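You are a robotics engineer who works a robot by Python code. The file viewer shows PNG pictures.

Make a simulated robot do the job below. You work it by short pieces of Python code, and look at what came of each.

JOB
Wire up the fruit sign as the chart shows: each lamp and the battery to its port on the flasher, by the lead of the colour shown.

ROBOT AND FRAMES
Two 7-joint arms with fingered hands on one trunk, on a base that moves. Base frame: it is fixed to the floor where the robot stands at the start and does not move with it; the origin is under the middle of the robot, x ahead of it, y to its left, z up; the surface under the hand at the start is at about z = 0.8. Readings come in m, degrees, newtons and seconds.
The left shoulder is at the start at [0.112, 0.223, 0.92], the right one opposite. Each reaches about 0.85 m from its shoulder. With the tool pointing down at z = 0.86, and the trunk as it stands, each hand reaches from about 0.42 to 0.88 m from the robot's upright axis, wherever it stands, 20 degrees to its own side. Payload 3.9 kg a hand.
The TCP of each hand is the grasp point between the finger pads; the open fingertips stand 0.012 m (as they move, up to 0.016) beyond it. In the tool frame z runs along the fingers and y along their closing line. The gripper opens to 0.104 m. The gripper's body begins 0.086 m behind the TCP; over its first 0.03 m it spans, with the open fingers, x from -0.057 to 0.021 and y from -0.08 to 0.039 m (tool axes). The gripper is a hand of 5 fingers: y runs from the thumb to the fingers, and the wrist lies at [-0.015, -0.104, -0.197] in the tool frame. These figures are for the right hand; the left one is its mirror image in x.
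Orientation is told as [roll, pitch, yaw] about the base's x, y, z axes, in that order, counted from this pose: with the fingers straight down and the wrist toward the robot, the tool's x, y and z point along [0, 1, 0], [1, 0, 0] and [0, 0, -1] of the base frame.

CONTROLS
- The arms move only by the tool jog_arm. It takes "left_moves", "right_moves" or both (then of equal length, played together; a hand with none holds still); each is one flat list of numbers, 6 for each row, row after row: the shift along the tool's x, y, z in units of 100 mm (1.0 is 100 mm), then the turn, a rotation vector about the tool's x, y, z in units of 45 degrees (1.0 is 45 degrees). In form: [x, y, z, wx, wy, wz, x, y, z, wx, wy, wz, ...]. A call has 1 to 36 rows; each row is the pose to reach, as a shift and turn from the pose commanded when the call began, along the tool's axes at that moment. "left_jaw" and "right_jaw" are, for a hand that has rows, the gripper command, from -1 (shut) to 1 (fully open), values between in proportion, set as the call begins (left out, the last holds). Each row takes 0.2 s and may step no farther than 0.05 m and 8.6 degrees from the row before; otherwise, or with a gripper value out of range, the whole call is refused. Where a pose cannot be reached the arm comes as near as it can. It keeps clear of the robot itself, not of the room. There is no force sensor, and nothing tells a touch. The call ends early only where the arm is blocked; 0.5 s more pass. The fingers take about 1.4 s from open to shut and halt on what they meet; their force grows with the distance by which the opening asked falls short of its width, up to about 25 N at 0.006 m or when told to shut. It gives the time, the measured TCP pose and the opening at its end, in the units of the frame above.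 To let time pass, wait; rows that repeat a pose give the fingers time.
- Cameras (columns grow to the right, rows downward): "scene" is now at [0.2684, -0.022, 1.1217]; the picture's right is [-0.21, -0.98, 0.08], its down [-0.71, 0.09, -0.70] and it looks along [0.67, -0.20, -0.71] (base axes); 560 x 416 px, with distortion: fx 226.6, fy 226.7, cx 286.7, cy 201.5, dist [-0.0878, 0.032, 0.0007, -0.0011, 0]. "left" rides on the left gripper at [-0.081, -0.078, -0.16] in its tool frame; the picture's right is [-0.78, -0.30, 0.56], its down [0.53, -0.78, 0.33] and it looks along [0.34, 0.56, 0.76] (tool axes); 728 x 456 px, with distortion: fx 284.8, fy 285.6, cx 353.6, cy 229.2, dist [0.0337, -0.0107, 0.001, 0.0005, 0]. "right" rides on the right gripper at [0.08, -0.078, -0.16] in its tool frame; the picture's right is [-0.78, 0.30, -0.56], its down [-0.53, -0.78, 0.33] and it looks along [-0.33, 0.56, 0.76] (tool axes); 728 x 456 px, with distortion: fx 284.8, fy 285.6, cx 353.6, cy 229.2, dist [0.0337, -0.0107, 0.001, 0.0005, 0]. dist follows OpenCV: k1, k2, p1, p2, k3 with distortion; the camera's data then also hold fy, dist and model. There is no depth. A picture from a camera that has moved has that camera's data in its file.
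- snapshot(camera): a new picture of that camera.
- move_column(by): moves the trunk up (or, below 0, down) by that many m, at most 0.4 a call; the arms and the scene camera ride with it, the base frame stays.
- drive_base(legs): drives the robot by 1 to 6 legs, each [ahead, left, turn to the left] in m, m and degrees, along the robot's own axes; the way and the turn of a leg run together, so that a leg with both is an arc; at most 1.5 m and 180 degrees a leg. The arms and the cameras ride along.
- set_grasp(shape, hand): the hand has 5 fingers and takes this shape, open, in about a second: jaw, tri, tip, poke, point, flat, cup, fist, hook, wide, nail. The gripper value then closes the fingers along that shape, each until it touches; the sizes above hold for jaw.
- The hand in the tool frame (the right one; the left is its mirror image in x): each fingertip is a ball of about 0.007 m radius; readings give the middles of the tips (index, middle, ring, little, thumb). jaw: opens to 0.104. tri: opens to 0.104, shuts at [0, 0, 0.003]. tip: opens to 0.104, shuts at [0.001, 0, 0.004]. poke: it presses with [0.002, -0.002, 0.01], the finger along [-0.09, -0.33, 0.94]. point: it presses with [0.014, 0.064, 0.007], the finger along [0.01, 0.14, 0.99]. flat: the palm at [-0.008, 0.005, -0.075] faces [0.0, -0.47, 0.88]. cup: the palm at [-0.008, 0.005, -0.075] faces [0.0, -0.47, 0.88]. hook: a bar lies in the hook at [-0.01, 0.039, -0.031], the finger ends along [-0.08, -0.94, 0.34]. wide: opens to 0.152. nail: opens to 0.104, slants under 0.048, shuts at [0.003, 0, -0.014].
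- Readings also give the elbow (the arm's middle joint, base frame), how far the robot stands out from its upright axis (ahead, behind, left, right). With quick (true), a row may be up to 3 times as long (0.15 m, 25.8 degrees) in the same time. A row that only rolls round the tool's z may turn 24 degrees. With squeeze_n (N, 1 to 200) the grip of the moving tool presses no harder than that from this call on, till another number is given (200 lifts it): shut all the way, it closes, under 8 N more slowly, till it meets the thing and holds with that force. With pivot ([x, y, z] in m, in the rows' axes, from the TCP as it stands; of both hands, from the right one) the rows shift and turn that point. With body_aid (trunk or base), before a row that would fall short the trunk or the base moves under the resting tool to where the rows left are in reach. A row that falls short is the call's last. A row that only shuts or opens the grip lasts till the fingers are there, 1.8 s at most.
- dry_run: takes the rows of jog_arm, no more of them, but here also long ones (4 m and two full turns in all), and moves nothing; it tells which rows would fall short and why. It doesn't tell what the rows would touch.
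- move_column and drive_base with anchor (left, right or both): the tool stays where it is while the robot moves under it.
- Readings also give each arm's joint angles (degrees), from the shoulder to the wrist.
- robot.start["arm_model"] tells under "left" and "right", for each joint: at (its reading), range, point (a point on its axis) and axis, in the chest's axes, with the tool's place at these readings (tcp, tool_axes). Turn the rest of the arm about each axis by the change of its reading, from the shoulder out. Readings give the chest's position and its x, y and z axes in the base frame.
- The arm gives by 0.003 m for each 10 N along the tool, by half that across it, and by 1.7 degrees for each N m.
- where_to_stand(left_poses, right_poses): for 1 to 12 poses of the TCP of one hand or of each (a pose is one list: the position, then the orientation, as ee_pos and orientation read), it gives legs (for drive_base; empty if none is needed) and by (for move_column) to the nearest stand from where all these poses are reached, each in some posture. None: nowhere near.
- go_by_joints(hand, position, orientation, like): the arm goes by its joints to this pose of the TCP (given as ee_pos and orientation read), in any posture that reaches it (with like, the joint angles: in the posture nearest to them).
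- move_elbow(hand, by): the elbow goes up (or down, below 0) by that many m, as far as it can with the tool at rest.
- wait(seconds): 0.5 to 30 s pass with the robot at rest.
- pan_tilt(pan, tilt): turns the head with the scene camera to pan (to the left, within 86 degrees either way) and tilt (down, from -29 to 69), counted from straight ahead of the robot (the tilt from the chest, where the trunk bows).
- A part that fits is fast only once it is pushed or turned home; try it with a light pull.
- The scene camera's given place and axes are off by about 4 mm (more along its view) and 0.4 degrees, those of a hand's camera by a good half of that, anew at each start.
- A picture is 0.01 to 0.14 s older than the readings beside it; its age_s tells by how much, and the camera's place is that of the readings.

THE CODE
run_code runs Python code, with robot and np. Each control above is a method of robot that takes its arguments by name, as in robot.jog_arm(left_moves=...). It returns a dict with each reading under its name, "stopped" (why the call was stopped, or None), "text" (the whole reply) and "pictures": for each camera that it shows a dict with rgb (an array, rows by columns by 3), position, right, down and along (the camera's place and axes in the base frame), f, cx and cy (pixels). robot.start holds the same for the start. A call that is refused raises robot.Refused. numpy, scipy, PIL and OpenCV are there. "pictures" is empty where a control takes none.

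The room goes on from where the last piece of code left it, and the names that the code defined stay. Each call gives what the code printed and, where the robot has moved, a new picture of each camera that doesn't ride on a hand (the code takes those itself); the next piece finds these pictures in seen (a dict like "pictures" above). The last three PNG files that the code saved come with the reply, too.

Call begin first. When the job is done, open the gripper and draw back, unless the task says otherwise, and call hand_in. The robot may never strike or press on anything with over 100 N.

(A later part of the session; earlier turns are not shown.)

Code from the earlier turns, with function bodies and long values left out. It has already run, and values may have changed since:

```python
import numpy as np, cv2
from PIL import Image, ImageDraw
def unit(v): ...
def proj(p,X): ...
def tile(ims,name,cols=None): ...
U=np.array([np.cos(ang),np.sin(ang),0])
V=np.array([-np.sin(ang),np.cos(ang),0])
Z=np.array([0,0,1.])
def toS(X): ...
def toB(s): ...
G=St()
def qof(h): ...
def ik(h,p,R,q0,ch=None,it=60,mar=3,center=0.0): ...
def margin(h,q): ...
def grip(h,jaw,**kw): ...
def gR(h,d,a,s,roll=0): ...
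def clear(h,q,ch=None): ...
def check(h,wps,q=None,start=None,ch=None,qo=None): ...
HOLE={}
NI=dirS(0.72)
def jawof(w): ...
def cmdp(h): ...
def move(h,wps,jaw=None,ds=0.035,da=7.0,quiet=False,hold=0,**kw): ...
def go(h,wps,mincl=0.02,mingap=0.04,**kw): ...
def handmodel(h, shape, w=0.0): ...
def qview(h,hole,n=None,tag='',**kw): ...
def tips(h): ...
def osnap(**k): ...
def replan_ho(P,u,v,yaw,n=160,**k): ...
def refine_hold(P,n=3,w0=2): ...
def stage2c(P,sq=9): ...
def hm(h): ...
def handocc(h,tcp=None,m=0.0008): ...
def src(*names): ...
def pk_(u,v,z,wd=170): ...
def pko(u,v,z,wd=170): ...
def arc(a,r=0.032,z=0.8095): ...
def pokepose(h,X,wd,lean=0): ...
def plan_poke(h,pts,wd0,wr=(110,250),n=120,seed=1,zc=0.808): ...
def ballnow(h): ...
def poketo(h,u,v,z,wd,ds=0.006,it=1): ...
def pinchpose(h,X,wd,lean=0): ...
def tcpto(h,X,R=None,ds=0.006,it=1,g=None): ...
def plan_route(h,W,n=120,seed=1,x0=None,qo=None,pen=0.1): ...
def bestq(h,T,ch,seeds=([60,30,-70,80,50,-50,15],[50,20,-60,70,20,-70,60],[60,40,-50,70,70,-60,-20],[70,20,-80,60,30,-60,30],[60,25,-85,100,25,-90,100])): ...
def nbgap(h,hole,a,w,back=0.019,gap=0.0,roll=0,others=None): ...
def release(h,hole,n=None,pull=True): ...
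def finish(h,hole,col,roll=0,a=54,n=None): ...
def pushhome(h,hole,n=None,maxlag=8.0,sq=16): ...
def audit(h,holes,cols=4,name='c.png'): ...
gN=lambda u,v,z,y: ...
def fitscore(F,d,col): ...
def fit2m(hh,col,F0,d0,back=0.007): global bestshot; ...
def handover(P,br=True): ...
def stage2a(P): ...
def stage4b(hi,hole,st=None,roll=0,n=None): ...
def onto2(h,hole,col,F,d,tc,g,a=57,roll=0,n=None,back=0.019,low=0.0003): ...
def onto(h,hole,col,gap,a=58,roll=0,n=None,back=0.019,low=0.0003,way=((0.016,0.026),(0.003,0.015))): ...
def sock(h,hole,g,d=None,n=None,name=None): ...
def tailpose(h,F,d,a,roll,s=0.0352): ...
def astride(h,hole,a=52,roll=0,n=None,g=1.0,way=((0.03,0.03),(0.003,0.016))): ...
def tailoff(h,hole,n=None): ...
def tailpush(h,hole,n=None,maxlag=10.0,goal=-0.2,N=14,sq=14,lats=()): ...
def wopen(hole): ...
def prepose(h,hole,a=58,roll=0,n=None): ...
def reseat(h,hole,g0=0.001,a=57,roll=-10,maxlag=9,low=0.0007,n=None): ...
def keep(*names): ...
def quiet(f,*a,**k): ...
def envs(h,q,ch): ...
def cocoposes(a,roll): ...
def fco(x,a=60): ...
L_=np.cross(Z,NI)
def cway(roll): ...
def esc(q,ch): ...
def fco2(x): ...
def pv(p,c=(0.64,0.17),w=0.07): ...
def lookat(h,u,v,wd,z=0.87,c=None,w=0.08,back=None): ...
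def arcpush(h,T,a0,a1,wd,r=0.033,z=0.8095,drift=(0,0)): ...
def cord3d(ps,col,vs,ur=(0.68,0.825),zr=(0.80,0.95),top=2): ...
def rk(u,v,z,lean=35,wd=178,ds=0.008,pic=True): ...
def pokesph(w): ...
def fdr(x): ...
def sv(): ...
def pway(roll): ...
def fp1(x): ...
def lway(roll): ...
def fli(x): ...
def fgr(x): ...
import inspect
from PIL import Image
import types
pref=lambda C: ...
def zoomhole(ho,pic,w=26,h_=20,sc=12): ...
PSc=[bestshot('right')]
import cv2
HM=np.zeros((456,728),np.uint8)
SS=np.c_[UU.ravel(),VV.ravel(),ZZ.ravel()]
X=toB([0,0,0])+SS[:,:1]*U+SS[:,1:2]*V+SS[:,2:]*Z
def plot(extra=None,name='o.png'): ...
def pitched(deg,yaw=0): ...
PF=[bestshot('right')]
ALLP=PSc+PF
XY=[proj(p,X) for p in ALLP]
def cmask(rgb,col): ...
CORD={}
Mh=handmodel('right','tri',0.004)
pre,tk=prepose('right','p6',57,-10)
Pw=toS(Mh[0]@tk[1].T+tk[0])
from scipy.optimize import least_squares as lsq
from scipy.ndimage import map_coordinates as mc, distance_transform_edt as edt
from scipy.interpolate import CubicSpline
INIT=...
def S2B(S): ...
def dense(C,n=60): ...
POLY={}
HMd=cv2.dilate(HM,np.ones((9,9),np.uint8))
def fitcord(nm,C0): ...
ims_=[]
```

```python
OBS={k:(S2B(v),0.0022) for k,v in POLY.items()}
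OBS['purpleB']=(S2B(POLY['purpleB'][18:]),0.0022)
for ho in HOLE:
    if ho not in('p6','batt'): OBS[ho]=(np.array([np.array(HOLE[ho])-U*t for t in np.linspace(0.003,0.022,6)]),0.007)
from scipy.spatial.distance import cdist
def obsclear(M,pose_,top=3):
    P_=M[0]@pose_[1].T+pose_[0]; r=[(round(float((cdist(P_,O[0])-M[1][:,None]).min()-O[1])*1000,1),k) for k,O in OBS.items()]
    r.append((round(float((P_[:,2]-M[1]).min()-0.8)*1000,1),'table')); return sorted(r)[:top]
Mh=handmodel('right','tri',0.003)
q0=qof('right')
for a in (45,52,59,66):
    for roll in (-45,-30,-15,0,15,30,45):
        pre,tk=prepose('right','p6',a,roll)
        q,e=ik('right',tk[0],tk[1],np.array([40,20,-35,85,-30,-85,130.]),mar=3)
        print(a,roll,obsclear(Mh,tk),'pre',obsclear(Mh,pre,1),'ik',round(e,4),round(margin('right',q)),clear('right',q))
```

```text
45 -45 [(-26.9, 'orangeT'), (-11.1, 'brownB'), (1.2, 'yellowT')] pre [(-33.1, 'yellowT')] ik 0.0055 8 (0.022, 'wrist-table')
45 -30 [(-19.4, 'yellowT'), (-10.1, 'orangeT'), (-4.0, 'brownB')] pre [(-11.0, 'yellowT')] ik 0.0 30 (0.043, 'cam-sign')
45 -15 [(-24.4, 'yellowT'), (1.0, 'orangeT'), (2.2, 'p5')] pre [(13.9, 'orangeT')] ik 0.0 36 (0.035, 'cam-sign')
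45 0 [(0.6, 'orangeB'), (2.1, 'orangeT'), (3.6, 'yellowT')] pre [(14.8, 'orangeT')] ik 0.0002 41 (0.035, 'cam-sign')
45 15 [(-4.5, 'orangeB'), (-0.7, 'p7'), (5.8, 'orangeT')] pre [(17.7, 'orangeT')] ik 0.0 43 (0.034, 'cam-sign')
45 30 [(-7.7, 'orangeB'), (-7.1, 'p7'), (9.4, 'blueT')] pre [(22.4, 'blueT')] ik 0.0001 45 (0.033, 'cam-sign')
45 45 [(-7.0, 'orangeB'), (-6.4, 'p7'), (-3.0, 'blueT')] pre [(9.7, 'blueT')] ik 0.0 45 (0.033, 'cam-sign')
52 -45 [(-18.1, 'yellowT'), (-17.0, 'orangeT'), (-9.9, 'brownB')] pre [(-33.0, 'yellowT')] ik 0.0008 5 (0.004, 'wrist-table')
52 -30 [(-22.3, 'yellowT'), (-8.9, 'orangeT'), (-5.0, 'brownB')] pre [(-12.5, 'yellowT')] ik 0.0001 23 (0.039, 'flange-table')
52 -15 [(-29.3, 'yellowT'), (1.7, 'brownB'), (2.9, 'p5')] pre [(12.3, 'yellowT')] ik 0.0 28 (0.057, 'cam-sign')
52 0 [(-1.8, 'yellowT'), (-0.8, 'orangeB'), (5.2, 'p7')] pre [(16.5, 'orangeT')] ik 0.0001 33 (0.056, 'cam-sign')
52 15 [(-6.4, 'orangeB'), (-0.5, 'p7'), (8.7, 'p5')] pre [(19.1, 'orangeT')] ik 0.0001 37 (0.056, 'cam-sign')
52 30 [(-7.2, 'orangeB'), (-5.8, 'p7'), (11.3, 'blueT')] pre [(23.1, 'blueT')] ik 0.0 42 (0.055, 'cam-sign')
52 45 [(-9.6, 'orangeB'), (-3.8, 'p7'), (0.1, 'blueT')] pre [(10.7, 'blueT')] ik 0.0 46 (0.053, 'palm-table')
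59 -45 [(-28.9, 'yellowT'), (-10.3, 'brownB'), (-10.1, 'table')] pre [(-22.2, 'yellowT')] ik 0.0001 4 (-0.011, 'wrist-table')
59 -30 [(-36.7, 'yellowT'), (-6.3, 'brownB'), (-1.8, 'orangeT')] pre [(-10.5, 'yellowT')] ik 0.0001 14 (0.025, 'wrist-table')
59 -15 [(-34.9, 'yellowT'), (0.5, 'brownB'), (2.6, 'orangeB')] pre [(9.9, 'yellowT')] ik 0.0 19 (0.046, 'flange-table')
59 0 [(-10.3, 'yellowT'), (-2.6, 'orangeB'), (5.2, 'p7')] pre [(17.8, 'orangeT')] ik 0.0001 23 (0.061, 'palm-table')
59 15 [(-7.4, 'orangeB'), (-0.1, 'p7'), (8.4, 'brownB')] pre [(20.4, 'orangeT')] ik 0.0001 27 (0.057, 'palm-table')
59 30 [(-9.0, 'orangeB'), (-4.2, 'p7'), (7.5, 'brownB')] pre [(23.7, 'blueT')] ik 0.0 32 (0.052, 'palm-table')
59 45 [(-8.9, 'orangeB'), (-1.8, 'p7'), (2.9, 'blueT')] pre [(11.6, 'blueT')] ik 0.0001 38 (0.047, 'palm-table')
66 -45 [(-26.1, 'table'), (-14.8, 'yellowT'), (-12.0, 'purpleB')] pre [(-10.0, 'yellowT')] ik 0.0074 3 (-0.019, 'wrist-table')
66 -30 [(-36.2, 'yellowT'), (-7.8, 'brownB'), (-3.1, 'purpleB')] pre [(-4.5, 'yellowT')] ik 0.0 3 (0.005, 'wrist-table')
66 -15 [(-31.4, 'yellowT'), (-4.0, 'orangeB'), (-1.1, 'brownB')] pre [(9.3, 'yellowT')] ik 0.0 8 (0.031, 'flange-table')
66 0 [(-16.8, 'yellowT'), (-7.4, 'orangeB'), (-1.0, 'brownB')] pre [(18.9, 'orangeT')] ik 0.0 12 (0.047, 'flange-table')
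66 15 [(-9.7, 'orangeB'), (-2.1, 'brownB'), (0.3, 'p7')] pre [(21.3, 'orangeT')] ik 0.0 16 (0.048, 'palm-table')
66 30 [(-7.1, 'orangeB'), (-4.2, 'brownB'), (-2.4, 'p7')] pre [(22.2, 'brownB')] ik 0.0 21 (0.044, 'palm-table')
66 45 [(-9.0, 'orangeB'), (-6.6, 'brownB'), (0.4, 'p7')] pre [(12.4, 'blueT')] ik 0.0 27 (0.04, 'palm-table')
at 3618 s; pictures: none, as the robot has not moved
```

```python
Mh=handmodel('right','tri',0.0045)
for a in (46,48,50):
    for roll in (-2,0,2):
        pre,tk=prepose('right','p6',a,roll); u_=unit(np.cross(NI,tk[1][:,1])); u_*=np.sign(u_[2])
        print(a,roll,obsclear(Mh,tk,4))
a,roll=48,1
pre,tk=prepose('right','p6',a,roll); u_=unit(np.cross(NI,tk[1][:,1])); u_*=np.sign(u_[2])
for b,up_ in ((0.05,0.042),(0.035,0.022),(0.025,0.018),(0.016,0.026),(0.012,0.012),(0.008,0.008),(0.003,0.015),(0.008,0.004),(0.022,0.022),(-0.003,0)):
    print(b,up_,obsclear(Mh,(tk[0]-NI*b+u_*up_,tk[1]),4))
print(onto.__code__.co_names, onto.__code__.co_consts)
```

```text
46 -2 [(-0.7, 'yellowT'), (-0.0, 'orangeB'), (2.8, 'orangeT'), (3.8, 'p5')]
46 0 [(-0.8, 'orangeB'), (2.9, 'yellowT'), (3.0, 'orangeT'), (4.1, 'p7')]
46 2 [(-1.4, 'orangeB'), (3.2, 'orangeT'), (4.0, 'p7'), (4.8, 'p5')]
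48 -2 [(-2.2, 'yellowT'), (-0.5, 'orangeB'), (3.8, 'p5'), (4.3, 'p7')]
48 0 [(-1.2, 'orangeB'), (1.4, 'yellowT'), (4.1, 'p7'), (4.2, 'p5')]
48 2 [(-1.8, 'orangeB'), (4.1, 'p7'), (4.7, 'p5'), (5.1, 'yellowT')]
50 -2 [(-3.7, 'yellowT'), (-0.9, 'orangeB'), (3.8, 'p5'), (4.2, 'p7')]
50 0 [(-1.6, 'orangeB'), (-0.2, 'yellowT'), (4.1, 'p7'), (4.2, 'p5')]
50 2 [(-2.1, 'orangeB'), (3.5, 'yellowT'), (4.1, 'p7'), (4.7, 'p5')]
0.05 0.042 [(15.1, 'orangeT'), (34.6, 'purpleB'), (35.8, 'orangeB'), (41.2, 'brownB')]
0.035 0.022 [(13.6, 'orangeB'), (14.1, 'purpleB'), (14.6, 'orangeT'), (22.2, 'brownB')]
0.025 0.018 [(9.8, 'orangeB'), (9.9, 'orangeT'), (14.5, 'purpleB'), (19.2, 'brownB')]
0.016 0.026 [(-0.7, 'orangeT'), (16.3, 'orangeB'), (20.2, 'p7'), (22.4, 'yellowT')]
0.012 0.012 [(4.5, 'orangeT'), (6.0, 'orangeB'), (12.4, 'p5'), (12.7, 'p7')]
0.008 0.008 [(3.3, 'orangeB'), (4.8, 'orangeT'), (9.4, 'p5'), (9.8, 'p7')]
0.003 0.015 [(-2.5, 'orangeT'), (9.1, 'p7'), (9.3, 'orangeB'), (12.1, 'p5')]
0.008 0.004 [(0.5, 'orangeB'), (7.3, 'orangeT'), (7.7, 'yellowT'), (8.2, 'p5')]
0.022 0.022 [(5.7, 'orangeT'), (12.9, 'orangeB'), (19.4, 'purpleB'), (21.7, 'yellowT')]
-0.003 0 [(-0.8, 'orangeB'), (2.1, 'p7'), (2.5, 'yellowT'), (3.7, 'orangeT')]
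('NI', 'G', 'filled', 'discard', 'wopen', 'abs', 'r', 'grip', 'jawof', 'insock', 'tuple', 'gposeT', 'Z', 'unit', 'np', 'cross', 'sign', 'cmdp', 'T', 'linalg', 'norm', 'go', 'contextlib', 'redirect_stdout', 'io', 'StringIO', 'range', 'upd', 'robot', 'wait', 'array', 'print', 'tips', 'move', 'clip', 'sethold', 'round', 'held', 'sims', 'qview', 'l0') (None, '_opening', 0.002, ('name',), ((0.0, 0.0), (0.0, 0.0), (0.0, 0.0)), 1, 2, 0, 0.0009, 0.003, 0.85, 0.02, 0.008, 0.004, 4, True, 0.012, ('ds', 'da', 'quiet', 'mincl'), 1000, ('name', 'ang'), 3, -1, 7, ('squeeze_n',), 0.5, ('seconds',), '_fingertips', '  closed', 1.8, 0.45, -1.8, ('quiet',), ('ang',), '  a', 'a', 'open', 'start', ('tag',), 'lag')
at 3618 s; pictures: none, as the robot has not moved
```

```python
pc,Rc_=cmdp('right')
W=[(toB([0.66,-0.11,0.99]),tk[1]),(toB([0.72,-0.105,0.93]),tk[1]),pre]
c=check('right',W); print({k:c[k] for k in c if k!='q'},c['q'].round(0))
c2=check('right',W+[tk]); print({k:c2[k] for k in c2 if k!='q'},c2['q'].round(0))
for A_,B_ in zip(W[:-1],W[1:]):
    print([obsclear(Mh,(A_[0]+(B_[0]-A_[0])*t,B_[1]),1)[0] for t in (0,0.33,0.66,1)])
go('right',W,ds=0.02,da=5,quiet=True,mincl=0.035)
im=robot.snapshot(camera='right')['pictures']['right']['rgb']
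Image.fromarray(im).resize((1456,912)).save('r.png')
quiet(audit,'right',['p5','p6','p7','p4'],name='o.png'); keep('r.png','o.png')
```

```text
{'err': np.float64(0.0001), 'mar': 17, 'cl': (0.094, 'cam-sign'), 'gap': 0.459} [ 38.  26. -29.  76. -15. -76. 130.]
{'err': np.float64(0.0001), 'mar': 17, 'cl': (0.044, 'cam-sign'), 'gap': 0.448} [ 46.  19. -32.  53. -18. -63. 135.]
[(109.2, 'yellowT'), (86.3, 'orangeT'), (60.8, 'orangeT'), (36.6, 'orangeT')]
[(36.6, 'orangeT'), (24.6, 'orangeT'), (17.6, 'orangeT'), (15.0, 'orangeT')]
  in socket p5 gap -0.0 tilt(left,up) [0.4 1.4] off [0.  0.1] n 55 res 0.06 holes 5
  in socket p6 gap 0.8 tilt(left,up) [-0.1  0.8] off [-0.1  0.1] n 51 res 0.06 holes 5
  in socket p7 gap 0.2 tilt(left,up) [-0.8 -0.9] off [-0.1  0.1] n 52 res 0.06 holes 5
  in socket p4 gap -0.1 tilt(left,up) [-0.2  2.9] off [-0.1  0.1] n 46 res 0.16 holes 5
at 3623 s; pictures: scene, r.png, o.png
```

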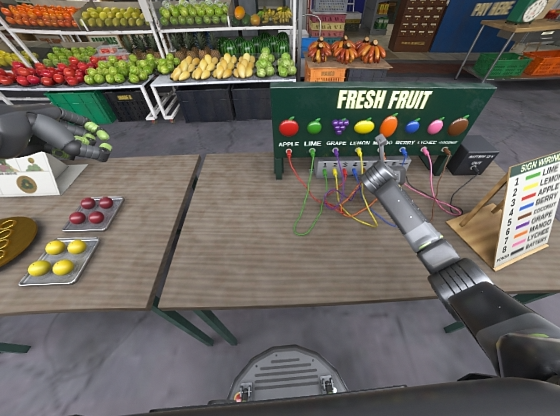

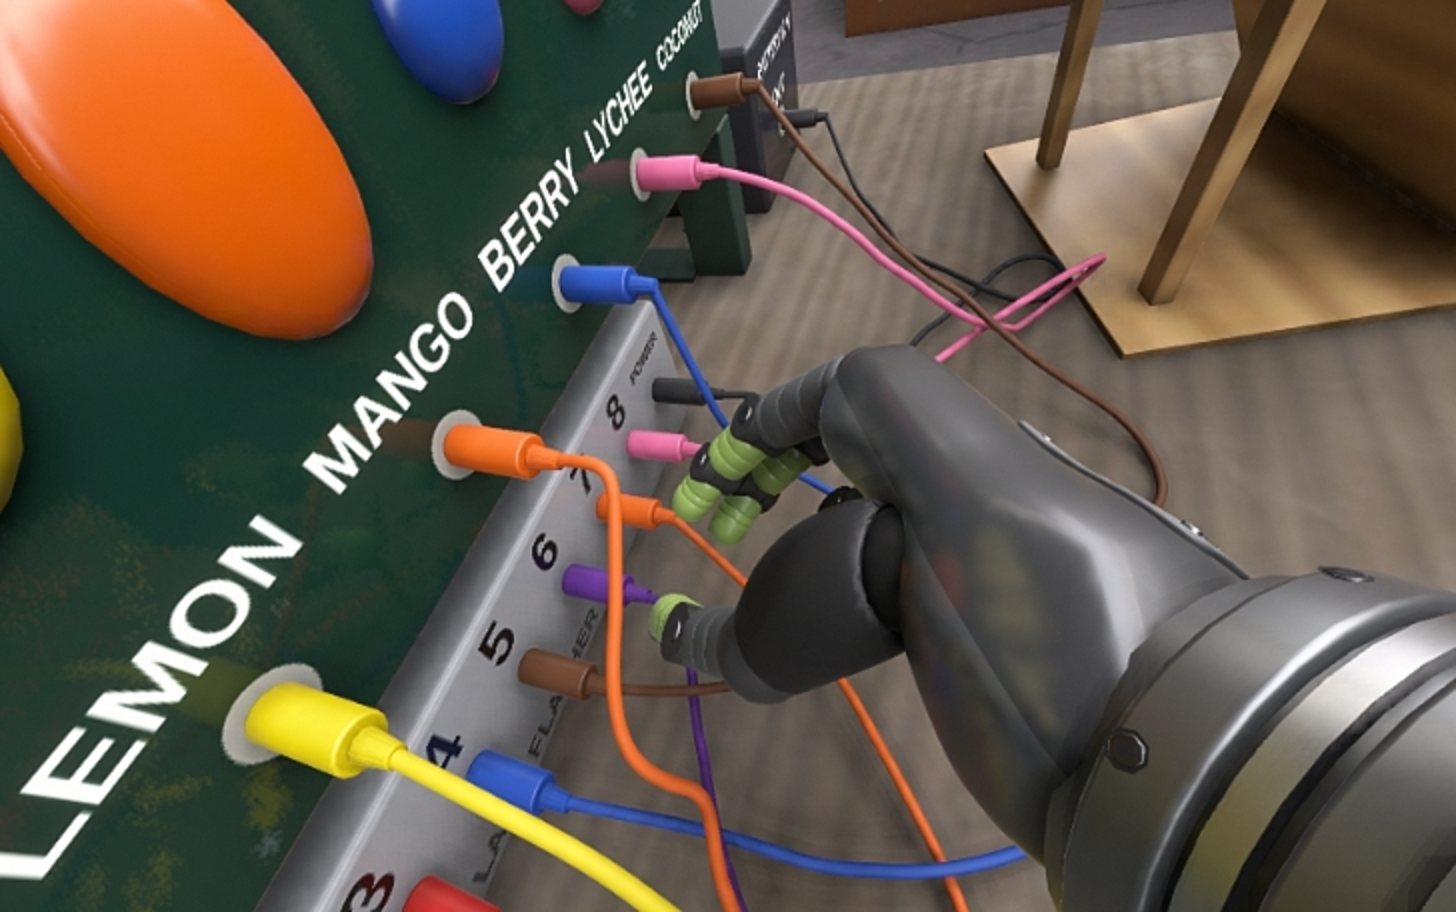

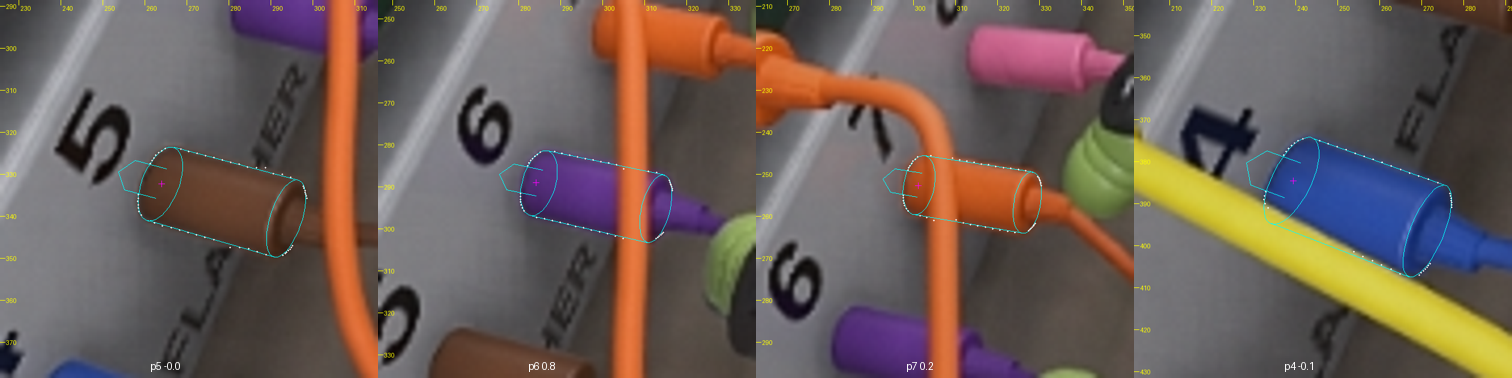

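```python
quiet(onto,'right','p6','purple',0.0008,a=48,roll=1,low=0.0007,way=((0.025,0.018),(0.008,0.009)))
print(tips('right'), G.r['right_opening'])
im=robot.snapshot(camera='right')['pictures']['right']['rgb']
Image.fromarray(im).crop((200,150,480,400)).resize((1120,1000),Image.BICUBIC).save('r.png'); keep('r.png')
```

```text
in socket p6 gap 0.7 tilt(left,up) [-0.1  0.5] off [-0.1  0.1] n 52 res 0.07 holes 5
  closed idx [ 8.5 10.8  2.7] mid [-8.5 10.   3.9] th [ -1.8 -12.7   3.1] t 3632.2
  in socket p6 gap 1.3 tilt(left,up) [ 1.5 -3.4] off [-0.   0.2] n 42 res 0.12 holes 2
idx [ 8.5 10.8  2.7] mid [-8.5 10.   3.9] th [ -1.8 -12.7   3.1] t 3632.2 0.0078
at 3632 s; pictures: scene, r.png
```

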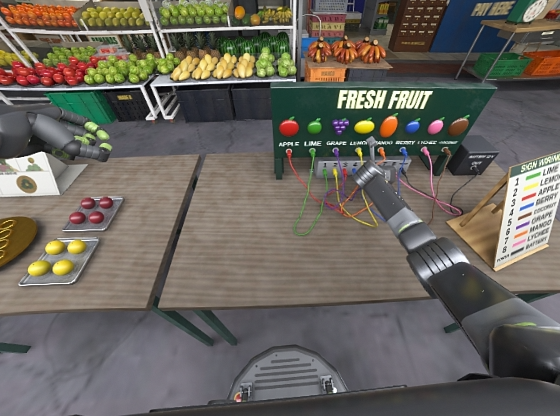

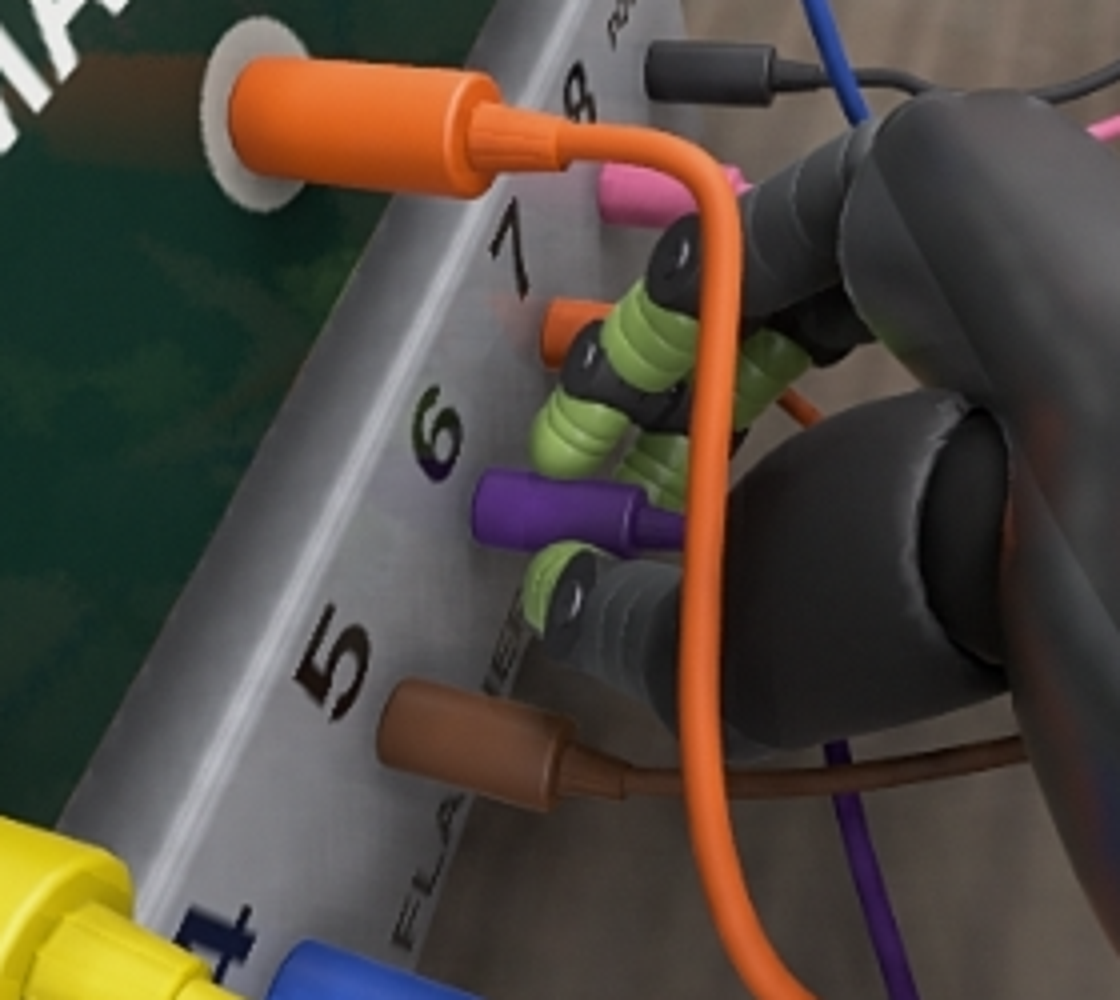

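```python
ok=quiet(pushhome,'right','p6',None,maxlag=9)
print(ok,tips('right'))
im=robot.snapshot(camera='right')['pictures']['right']['rgb']
Image.fromarray(im).crop((200,150,480,400)).resize((1120,1000),Image.BICUBIC).save('r.png'); keep('c.png','r.png')
```

```text
+1.5 gap 1.3 tip [0.2 0.2] dir [ 3.5 -3.1] lag [ 0.2  1.  -1.1] slip [-0.4  0.6 -0.6] [ 0.2 -2. ] hole
   +1.5 gap 1.2 tip [-0.1 -0.5] dir [ 3.6 -3.6] lag [-1.   0.2 -1. ] slip [-0.6  0.7 -0.5] [-0.2 -2.2] ho
   +1.5 gap 1.1 tip [ 0.1 -0.4] dir [ 3.7 -3.7] lag [-2.1 -0.1 -0.4] slip [-0.9  0.6 -0.5] [-0.4 -2.4] ho
   +1.5 gap 0.8 tip [-0.1 -0.7] dir [ 4.3 -3.7] lag [-2.9 -1.1 -0.3] slip [-1.3  0.7 -0.5] [-0.4 -3.1] ho
   +1.5 gap 0.7 tip [-0.4 -1.1] dir [ 4.1 -4. ] lag [-4.2 -1.8 -0. ] slip [-1.4  0.6 -0.5] [-0.5 -2.9] ho
   +1.5 gap 0.7 tip [-0.3 -0.9] dir [ 4.3 -3.7] lag [-5.5 -2.3  0.5] slip [-1.6  0.6 -0.5] [-0.3 -3.1] ho
  home
True idx [9.1 9.3 2.3] mid [-9.9  9.1  4.7] th [ -3.4 -10.    3. ] t 3636.5
at 3637 s; pictures: scene, c.png, r.png
```

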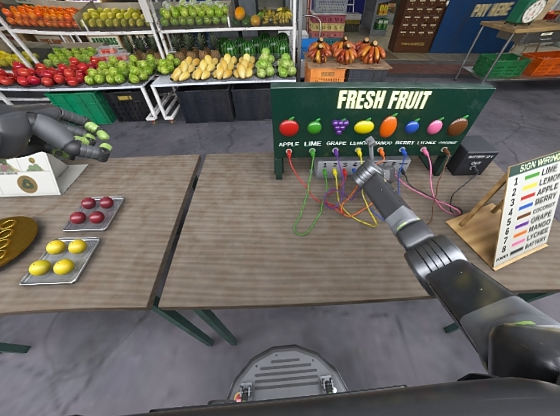

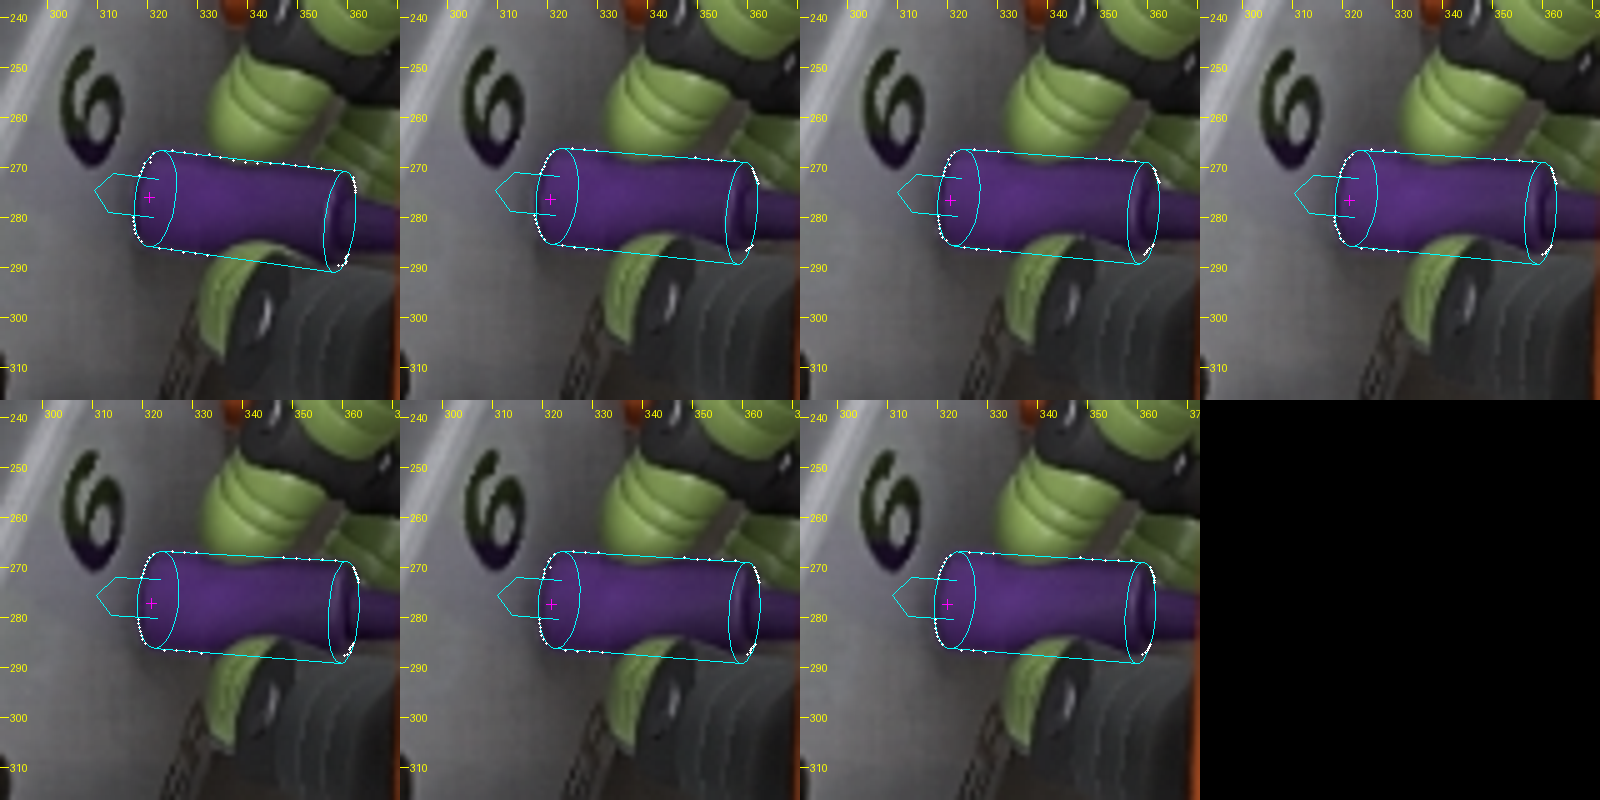

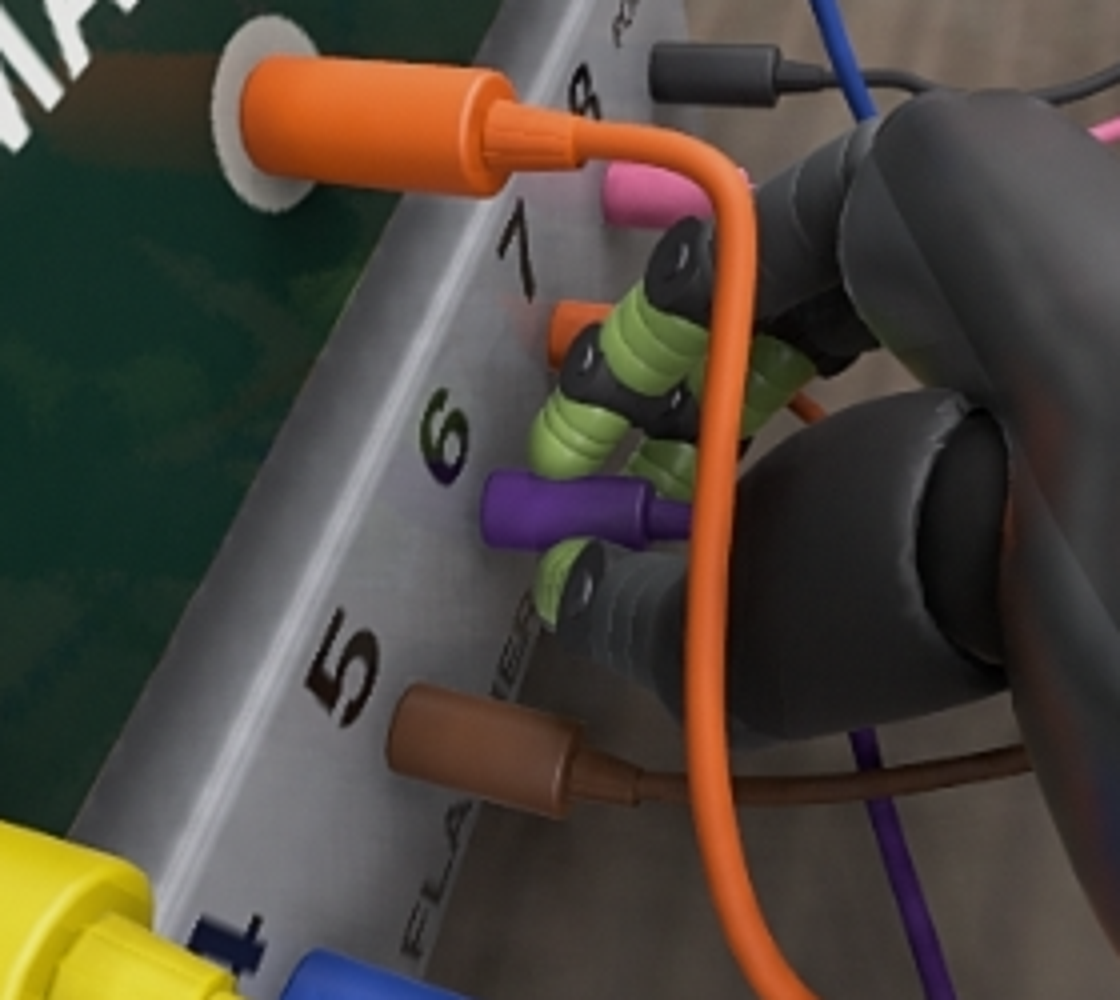

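```python
for k in range(3):
    pc,Rc_=cmdp('right')
    move('right',(pc+L_*0.0011-Z*0.0008,Rc_),quiet=True)
    L=qview('right','p6',NI,tag='st%d'%k)
print(tips('right'))
tile(G.sims[-4:],'c.png',cols=4); keep('c.png')
```

```text
st0 gap 0.6 tip [ 0.  -0.8] dir [ 3.3 -3.4] lag [-5.3 -2.5  1.3] slip [-1.7  0.7 -0.5] [-0.  -2.3] holes 2 n 38 open 0.0053
   st1 gap 0.4 tip [-0.1 -0.8] dir [ 2.1 -2.8] lag [-4.9 -3.   1.7] slip [-1.9  0.9 -0.6] [ 0.5 -1.1] holes 3 n 37 open 0.0054
   st2 gap 0.5 tip [ 0.1 -0.3] dir [ 1.9 -2.1] lag [-5.  -3.7  2.5] slip [-1.9  1.  -0.8] [ 1.2 -0.9] holes 3 n 35 open 0.0054
idx [ 9.3 10.8  3.8] mid [-9.9  9.1  4.7] th [-2.3 -9.9  3.5] t 3637.9
at 3638 s; pictures: scene, c.png
```

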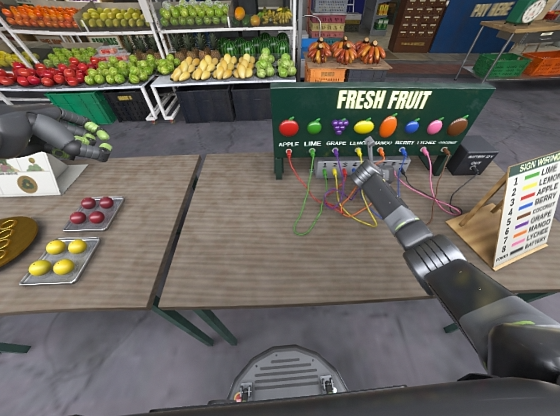

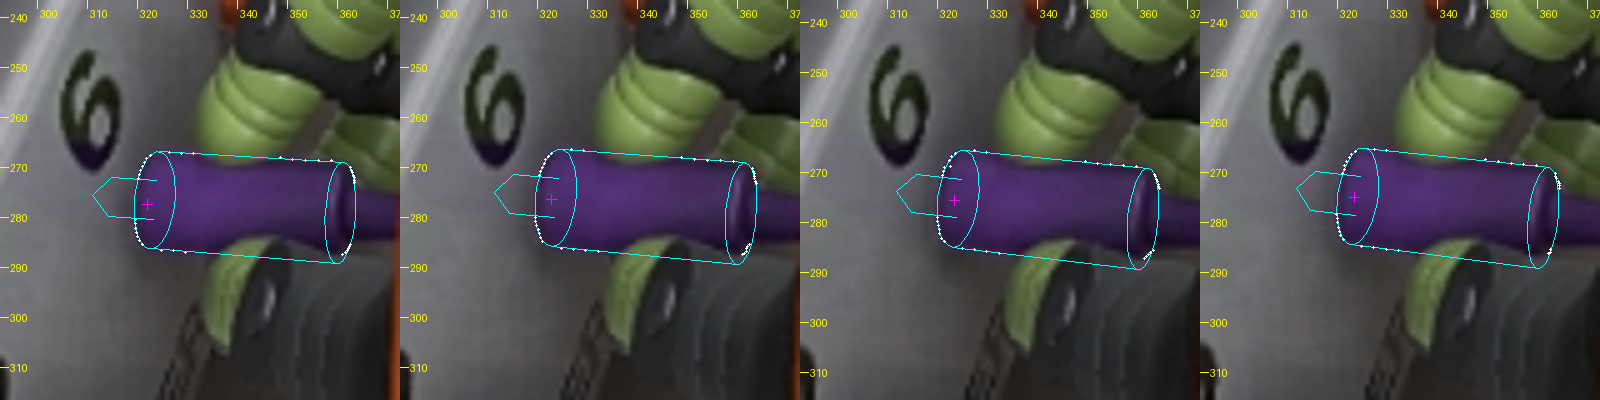

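```python
for k in range(2):
    L=G.last; pc,Rc_=cmdp('right'); lag=np.array(L['lag'])
    d=NI*(lag[0]+1.0)*(0.5 if k==0 else 0.9)+(L_*lag[1]+Z*lag[2])*(0.3 if k==0 else 0.5)
    move('right',(pc+d/1000,Rc_),quiet=True)
    L=qview('right','p6',NI,tag='un%d'%k)
grip('right',jawof(0.024)); G.filled.add('p6'); G.held.pop('right')
print(tips('right'))
pc,Rc_=cmdp('right'); u_=unit(np.cross(NI,Rc_[:,1])); u_*=np.sign(u_[2])
im1=robot.snapshot(camera='right')['pictures']['right']['rgb']
move('right',[(pc-NI*0.008+u_*0.007,Rc_),(pc-NI*0.025+u_*0.019,Rc_),(pc-NI*0.05+u_*0.03+Z*0.012,Rc_)],ds=0.008,quiet=True)
im=robot.snapshot(camera='right')['pictures']['right']['rgb']
Image.fromarray(im).resize((1456,912)).save('r.png')
quiet(audit,'right',['p4','p5','p6','p7','p8','p9','lemon','mango','berry','lychee','coconut','batt'],name='o.png'); keep('r.png','o.png')
```

```text
un0 gap 0.4 tip [-0.1 -0.4] dir [ 1.3 -2.4] lag [-3.3 -2.3  1.7] slip [-1.6  1.2 -0.8] [ 0.9 -0.3] holes 3 n 36 open 0.0053
   un1 gap 0.4 tip [-0.1 -0.3] dir [ 1.7 -2.3] lag [-1.4 -1.3  1. ] slip [-1.4  1.1 -0.8] [ 1.  -0.5] holes 3 n 36 open 0.0053
idx [ 9.  18.6  4.2] mid [-8.9 16.7  3.3] th [  0.9 -18.7   3.5] t 3640.1
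  in socket p4 gap 0.1 tilt(left,up) [-0.2 -0.1] off [-0.1  0. ] n 42 res 0.1 holes 5
  in socket p5 gap -0.2 tilt(left,up) [-2.6  1.8] off [0.3 0. ] n 56 res 0.09 holes 5
  in socket p6 gap 0.2 tilt(left,up) [ 0.5 -5. ] off [-0.2  0.1] n 48 res 0.07 holes 5
  in socket p7 gap 1.6 tilt(left,up) [ 2.2 -3.3] off [-0.2  0.2] n 51 res 0.07 holes 5
  in socket p8 gap 0.7 tilt(left,up) [-0.  -1.5] off [-0.1  0.1] n 56 res 0.09 holes 5
  in socket p9 gap -0.0 tilt(left,up) [ 0. -1.] off [-0.1  0.2] n 55 res 0.14 holes 5
  in socket lemon gap 0.6 tilt(left,up) [-0.2 -0.8] off [0.  0.4] n 56 res 0.11 holes 5
  in socket mango gap 0.2 tilt(left,up) [-1.2  0.7] off [0.3 0.1] n 56 res 0.16 holes 5
  in socket berry gap 0.0 tilt(left,up) [0.6 0.7] off [0.2 0. ] n 56 res 0.12 holes 5
  in socket lychee gap 0.6 tilt(left,up) [-0.9  0. ] off [0.1 0.1] n 56 res 0.19 holes 5
  in socket coconut gap -0.0 tilt(left,up) [ 0.2 -2.5] off [ 0. -0.] n 56 res 0.12 holes 5
  in socket batt gap 0.5 tilt(left,up) [0.8 2.4] off [-0.1  0.1] n 52 res 0.15 holes 5
at 3643 s; pictures: scene, r.png, o.png
```

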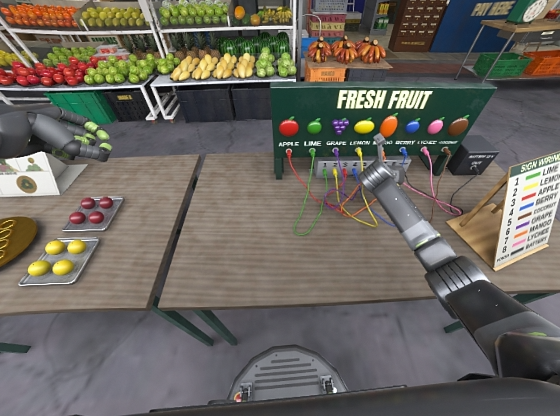

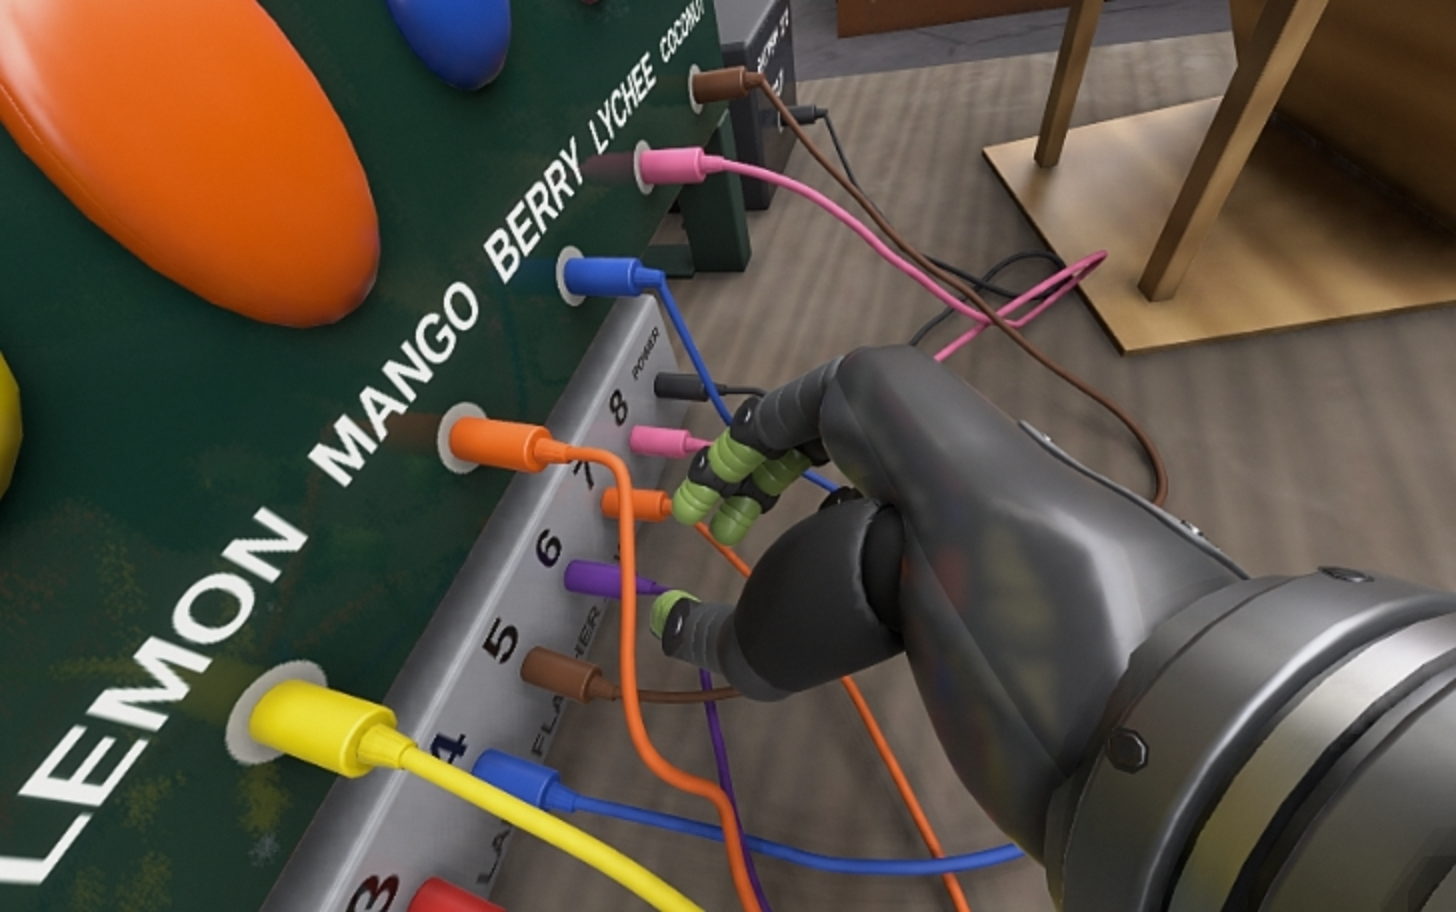

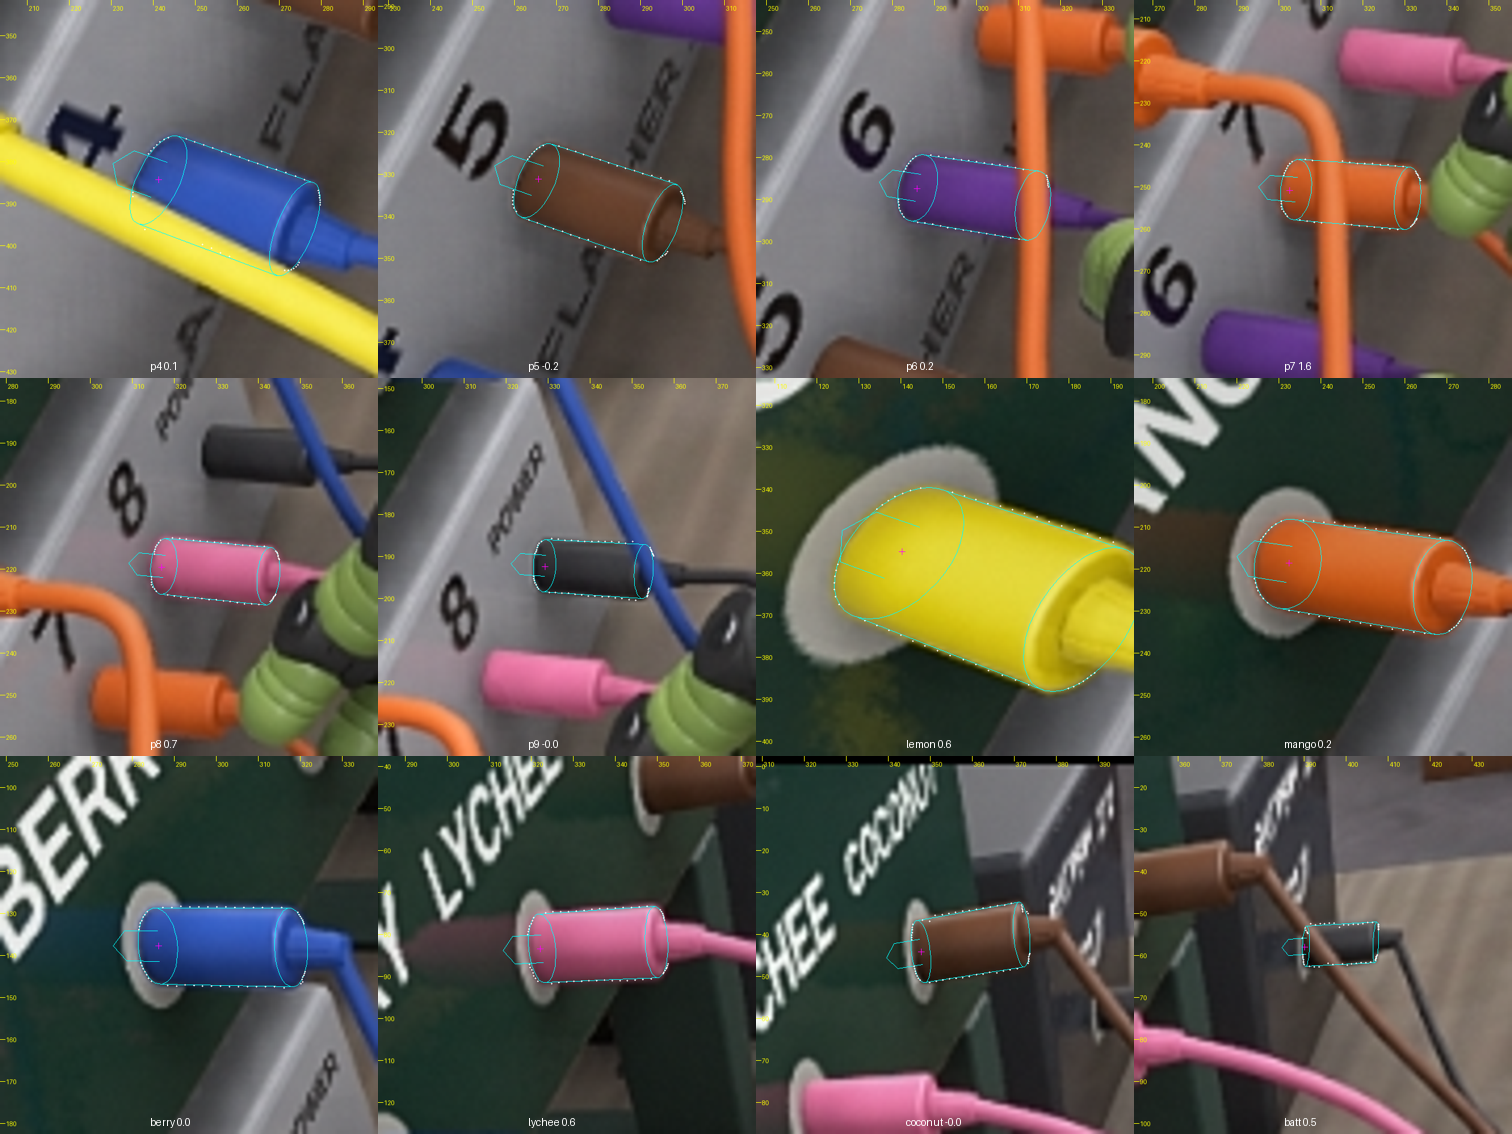

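```python
import dis
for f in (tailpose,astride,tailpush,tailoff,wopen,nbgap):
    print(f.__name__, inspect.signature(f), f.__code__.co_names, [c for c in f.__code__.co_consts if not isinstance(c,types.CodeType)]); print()
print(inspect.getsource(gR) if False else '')
src('gR'); src('step'); src('qview')
```

```text
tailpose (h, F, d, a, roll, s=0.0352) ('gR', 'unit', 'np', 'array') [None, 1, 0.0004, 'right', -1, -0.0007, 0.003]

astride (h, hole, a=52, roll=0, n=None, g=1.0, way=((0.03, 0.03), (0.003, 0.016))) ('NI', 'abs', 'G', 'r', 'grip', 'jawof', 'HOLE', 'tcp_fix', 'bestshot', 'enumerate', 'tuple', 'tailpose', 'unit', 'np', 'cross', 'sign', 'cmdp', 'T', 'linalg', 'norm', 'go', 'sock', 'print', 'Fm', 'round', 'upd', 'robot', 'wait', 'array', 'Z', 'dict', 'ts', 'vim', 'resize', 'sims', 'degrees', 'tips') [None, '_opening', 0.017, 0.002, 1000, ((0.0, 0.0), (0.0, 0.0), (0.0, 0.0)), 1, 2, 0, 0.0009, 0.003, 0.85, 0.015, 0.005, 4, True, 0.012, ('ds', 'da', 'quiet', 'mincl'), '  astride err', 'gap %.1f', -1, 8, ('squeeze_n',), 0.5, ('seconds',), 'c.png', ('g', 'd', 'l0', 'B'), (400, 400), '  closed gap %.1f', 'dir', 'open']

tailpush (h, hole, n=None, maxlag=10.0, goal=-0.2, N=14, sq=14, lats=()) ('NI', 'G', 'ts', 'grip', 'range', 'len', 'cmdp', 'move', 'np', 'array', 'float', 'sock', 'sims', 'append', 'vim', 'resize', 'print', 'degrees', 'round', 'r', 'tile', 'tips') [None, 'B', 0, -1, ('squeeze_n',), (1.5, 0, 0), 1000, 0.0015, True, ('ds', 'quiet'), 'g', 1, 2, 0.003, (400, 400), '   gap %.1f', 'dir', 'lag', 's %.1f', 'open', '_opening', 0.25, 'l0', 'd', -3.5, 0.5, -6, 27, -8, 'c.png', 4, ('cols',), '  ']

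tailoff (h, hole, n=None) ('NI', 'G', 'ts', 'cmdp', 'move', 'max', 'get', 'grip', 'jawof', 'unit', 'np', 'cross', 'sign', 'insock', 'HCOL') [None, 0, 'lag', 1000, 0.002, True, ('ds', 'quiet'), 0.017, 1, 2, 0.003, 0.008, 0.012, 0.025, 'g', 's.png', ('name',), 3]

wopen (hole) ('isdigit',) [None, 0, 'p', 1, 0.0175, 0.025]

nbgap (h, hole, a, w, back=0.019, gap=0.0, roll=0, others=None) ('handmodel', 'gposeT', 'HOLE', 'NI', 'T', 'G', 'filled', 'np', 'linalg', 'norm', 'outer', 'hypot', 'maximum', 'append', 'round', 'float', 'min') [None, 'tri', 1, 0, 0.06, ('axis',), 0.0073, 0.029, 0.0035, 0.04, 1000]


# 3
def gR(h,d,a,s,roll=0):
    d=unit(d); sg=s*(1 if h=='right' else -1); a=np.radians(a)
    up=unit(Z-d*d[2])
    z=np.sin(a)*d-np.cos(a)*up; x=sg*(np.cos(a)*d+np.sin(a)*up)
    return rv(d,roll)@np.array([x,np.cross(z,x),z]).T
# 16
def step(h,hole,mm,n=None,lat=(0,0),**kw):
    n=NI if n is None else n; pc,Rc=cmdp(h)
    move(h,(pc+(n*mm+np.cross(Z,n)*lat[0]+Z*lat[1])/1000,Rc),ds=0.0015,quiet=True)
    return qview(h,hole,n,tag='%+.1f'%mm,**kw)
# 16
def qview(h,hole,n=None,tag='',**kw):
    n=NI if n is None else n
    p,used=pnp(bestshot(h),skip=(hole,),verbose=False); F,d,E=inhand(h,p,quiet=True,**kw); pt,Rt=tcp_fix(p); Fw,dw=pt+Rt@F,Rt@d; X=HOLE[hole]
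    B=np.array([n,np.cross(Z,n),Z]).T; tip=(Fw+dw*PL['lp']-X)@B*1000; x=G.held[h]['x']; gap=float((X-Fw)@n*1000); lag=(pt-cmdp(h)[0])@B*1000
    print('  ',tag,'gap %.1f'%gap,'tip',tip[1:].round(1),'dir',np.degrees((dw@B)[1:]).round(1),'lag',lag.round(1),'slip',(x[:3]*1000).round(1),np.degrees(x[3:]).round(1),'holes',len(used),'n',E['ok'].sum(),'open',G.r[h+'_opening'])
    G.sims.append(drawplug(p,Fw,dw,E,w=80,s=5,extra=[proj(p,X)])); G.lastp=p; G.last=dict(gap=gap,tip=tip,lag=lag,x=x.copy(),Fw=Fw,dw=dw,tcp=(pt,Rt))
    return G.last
at 3643 s; pictures: none, as the robot has not moved
```

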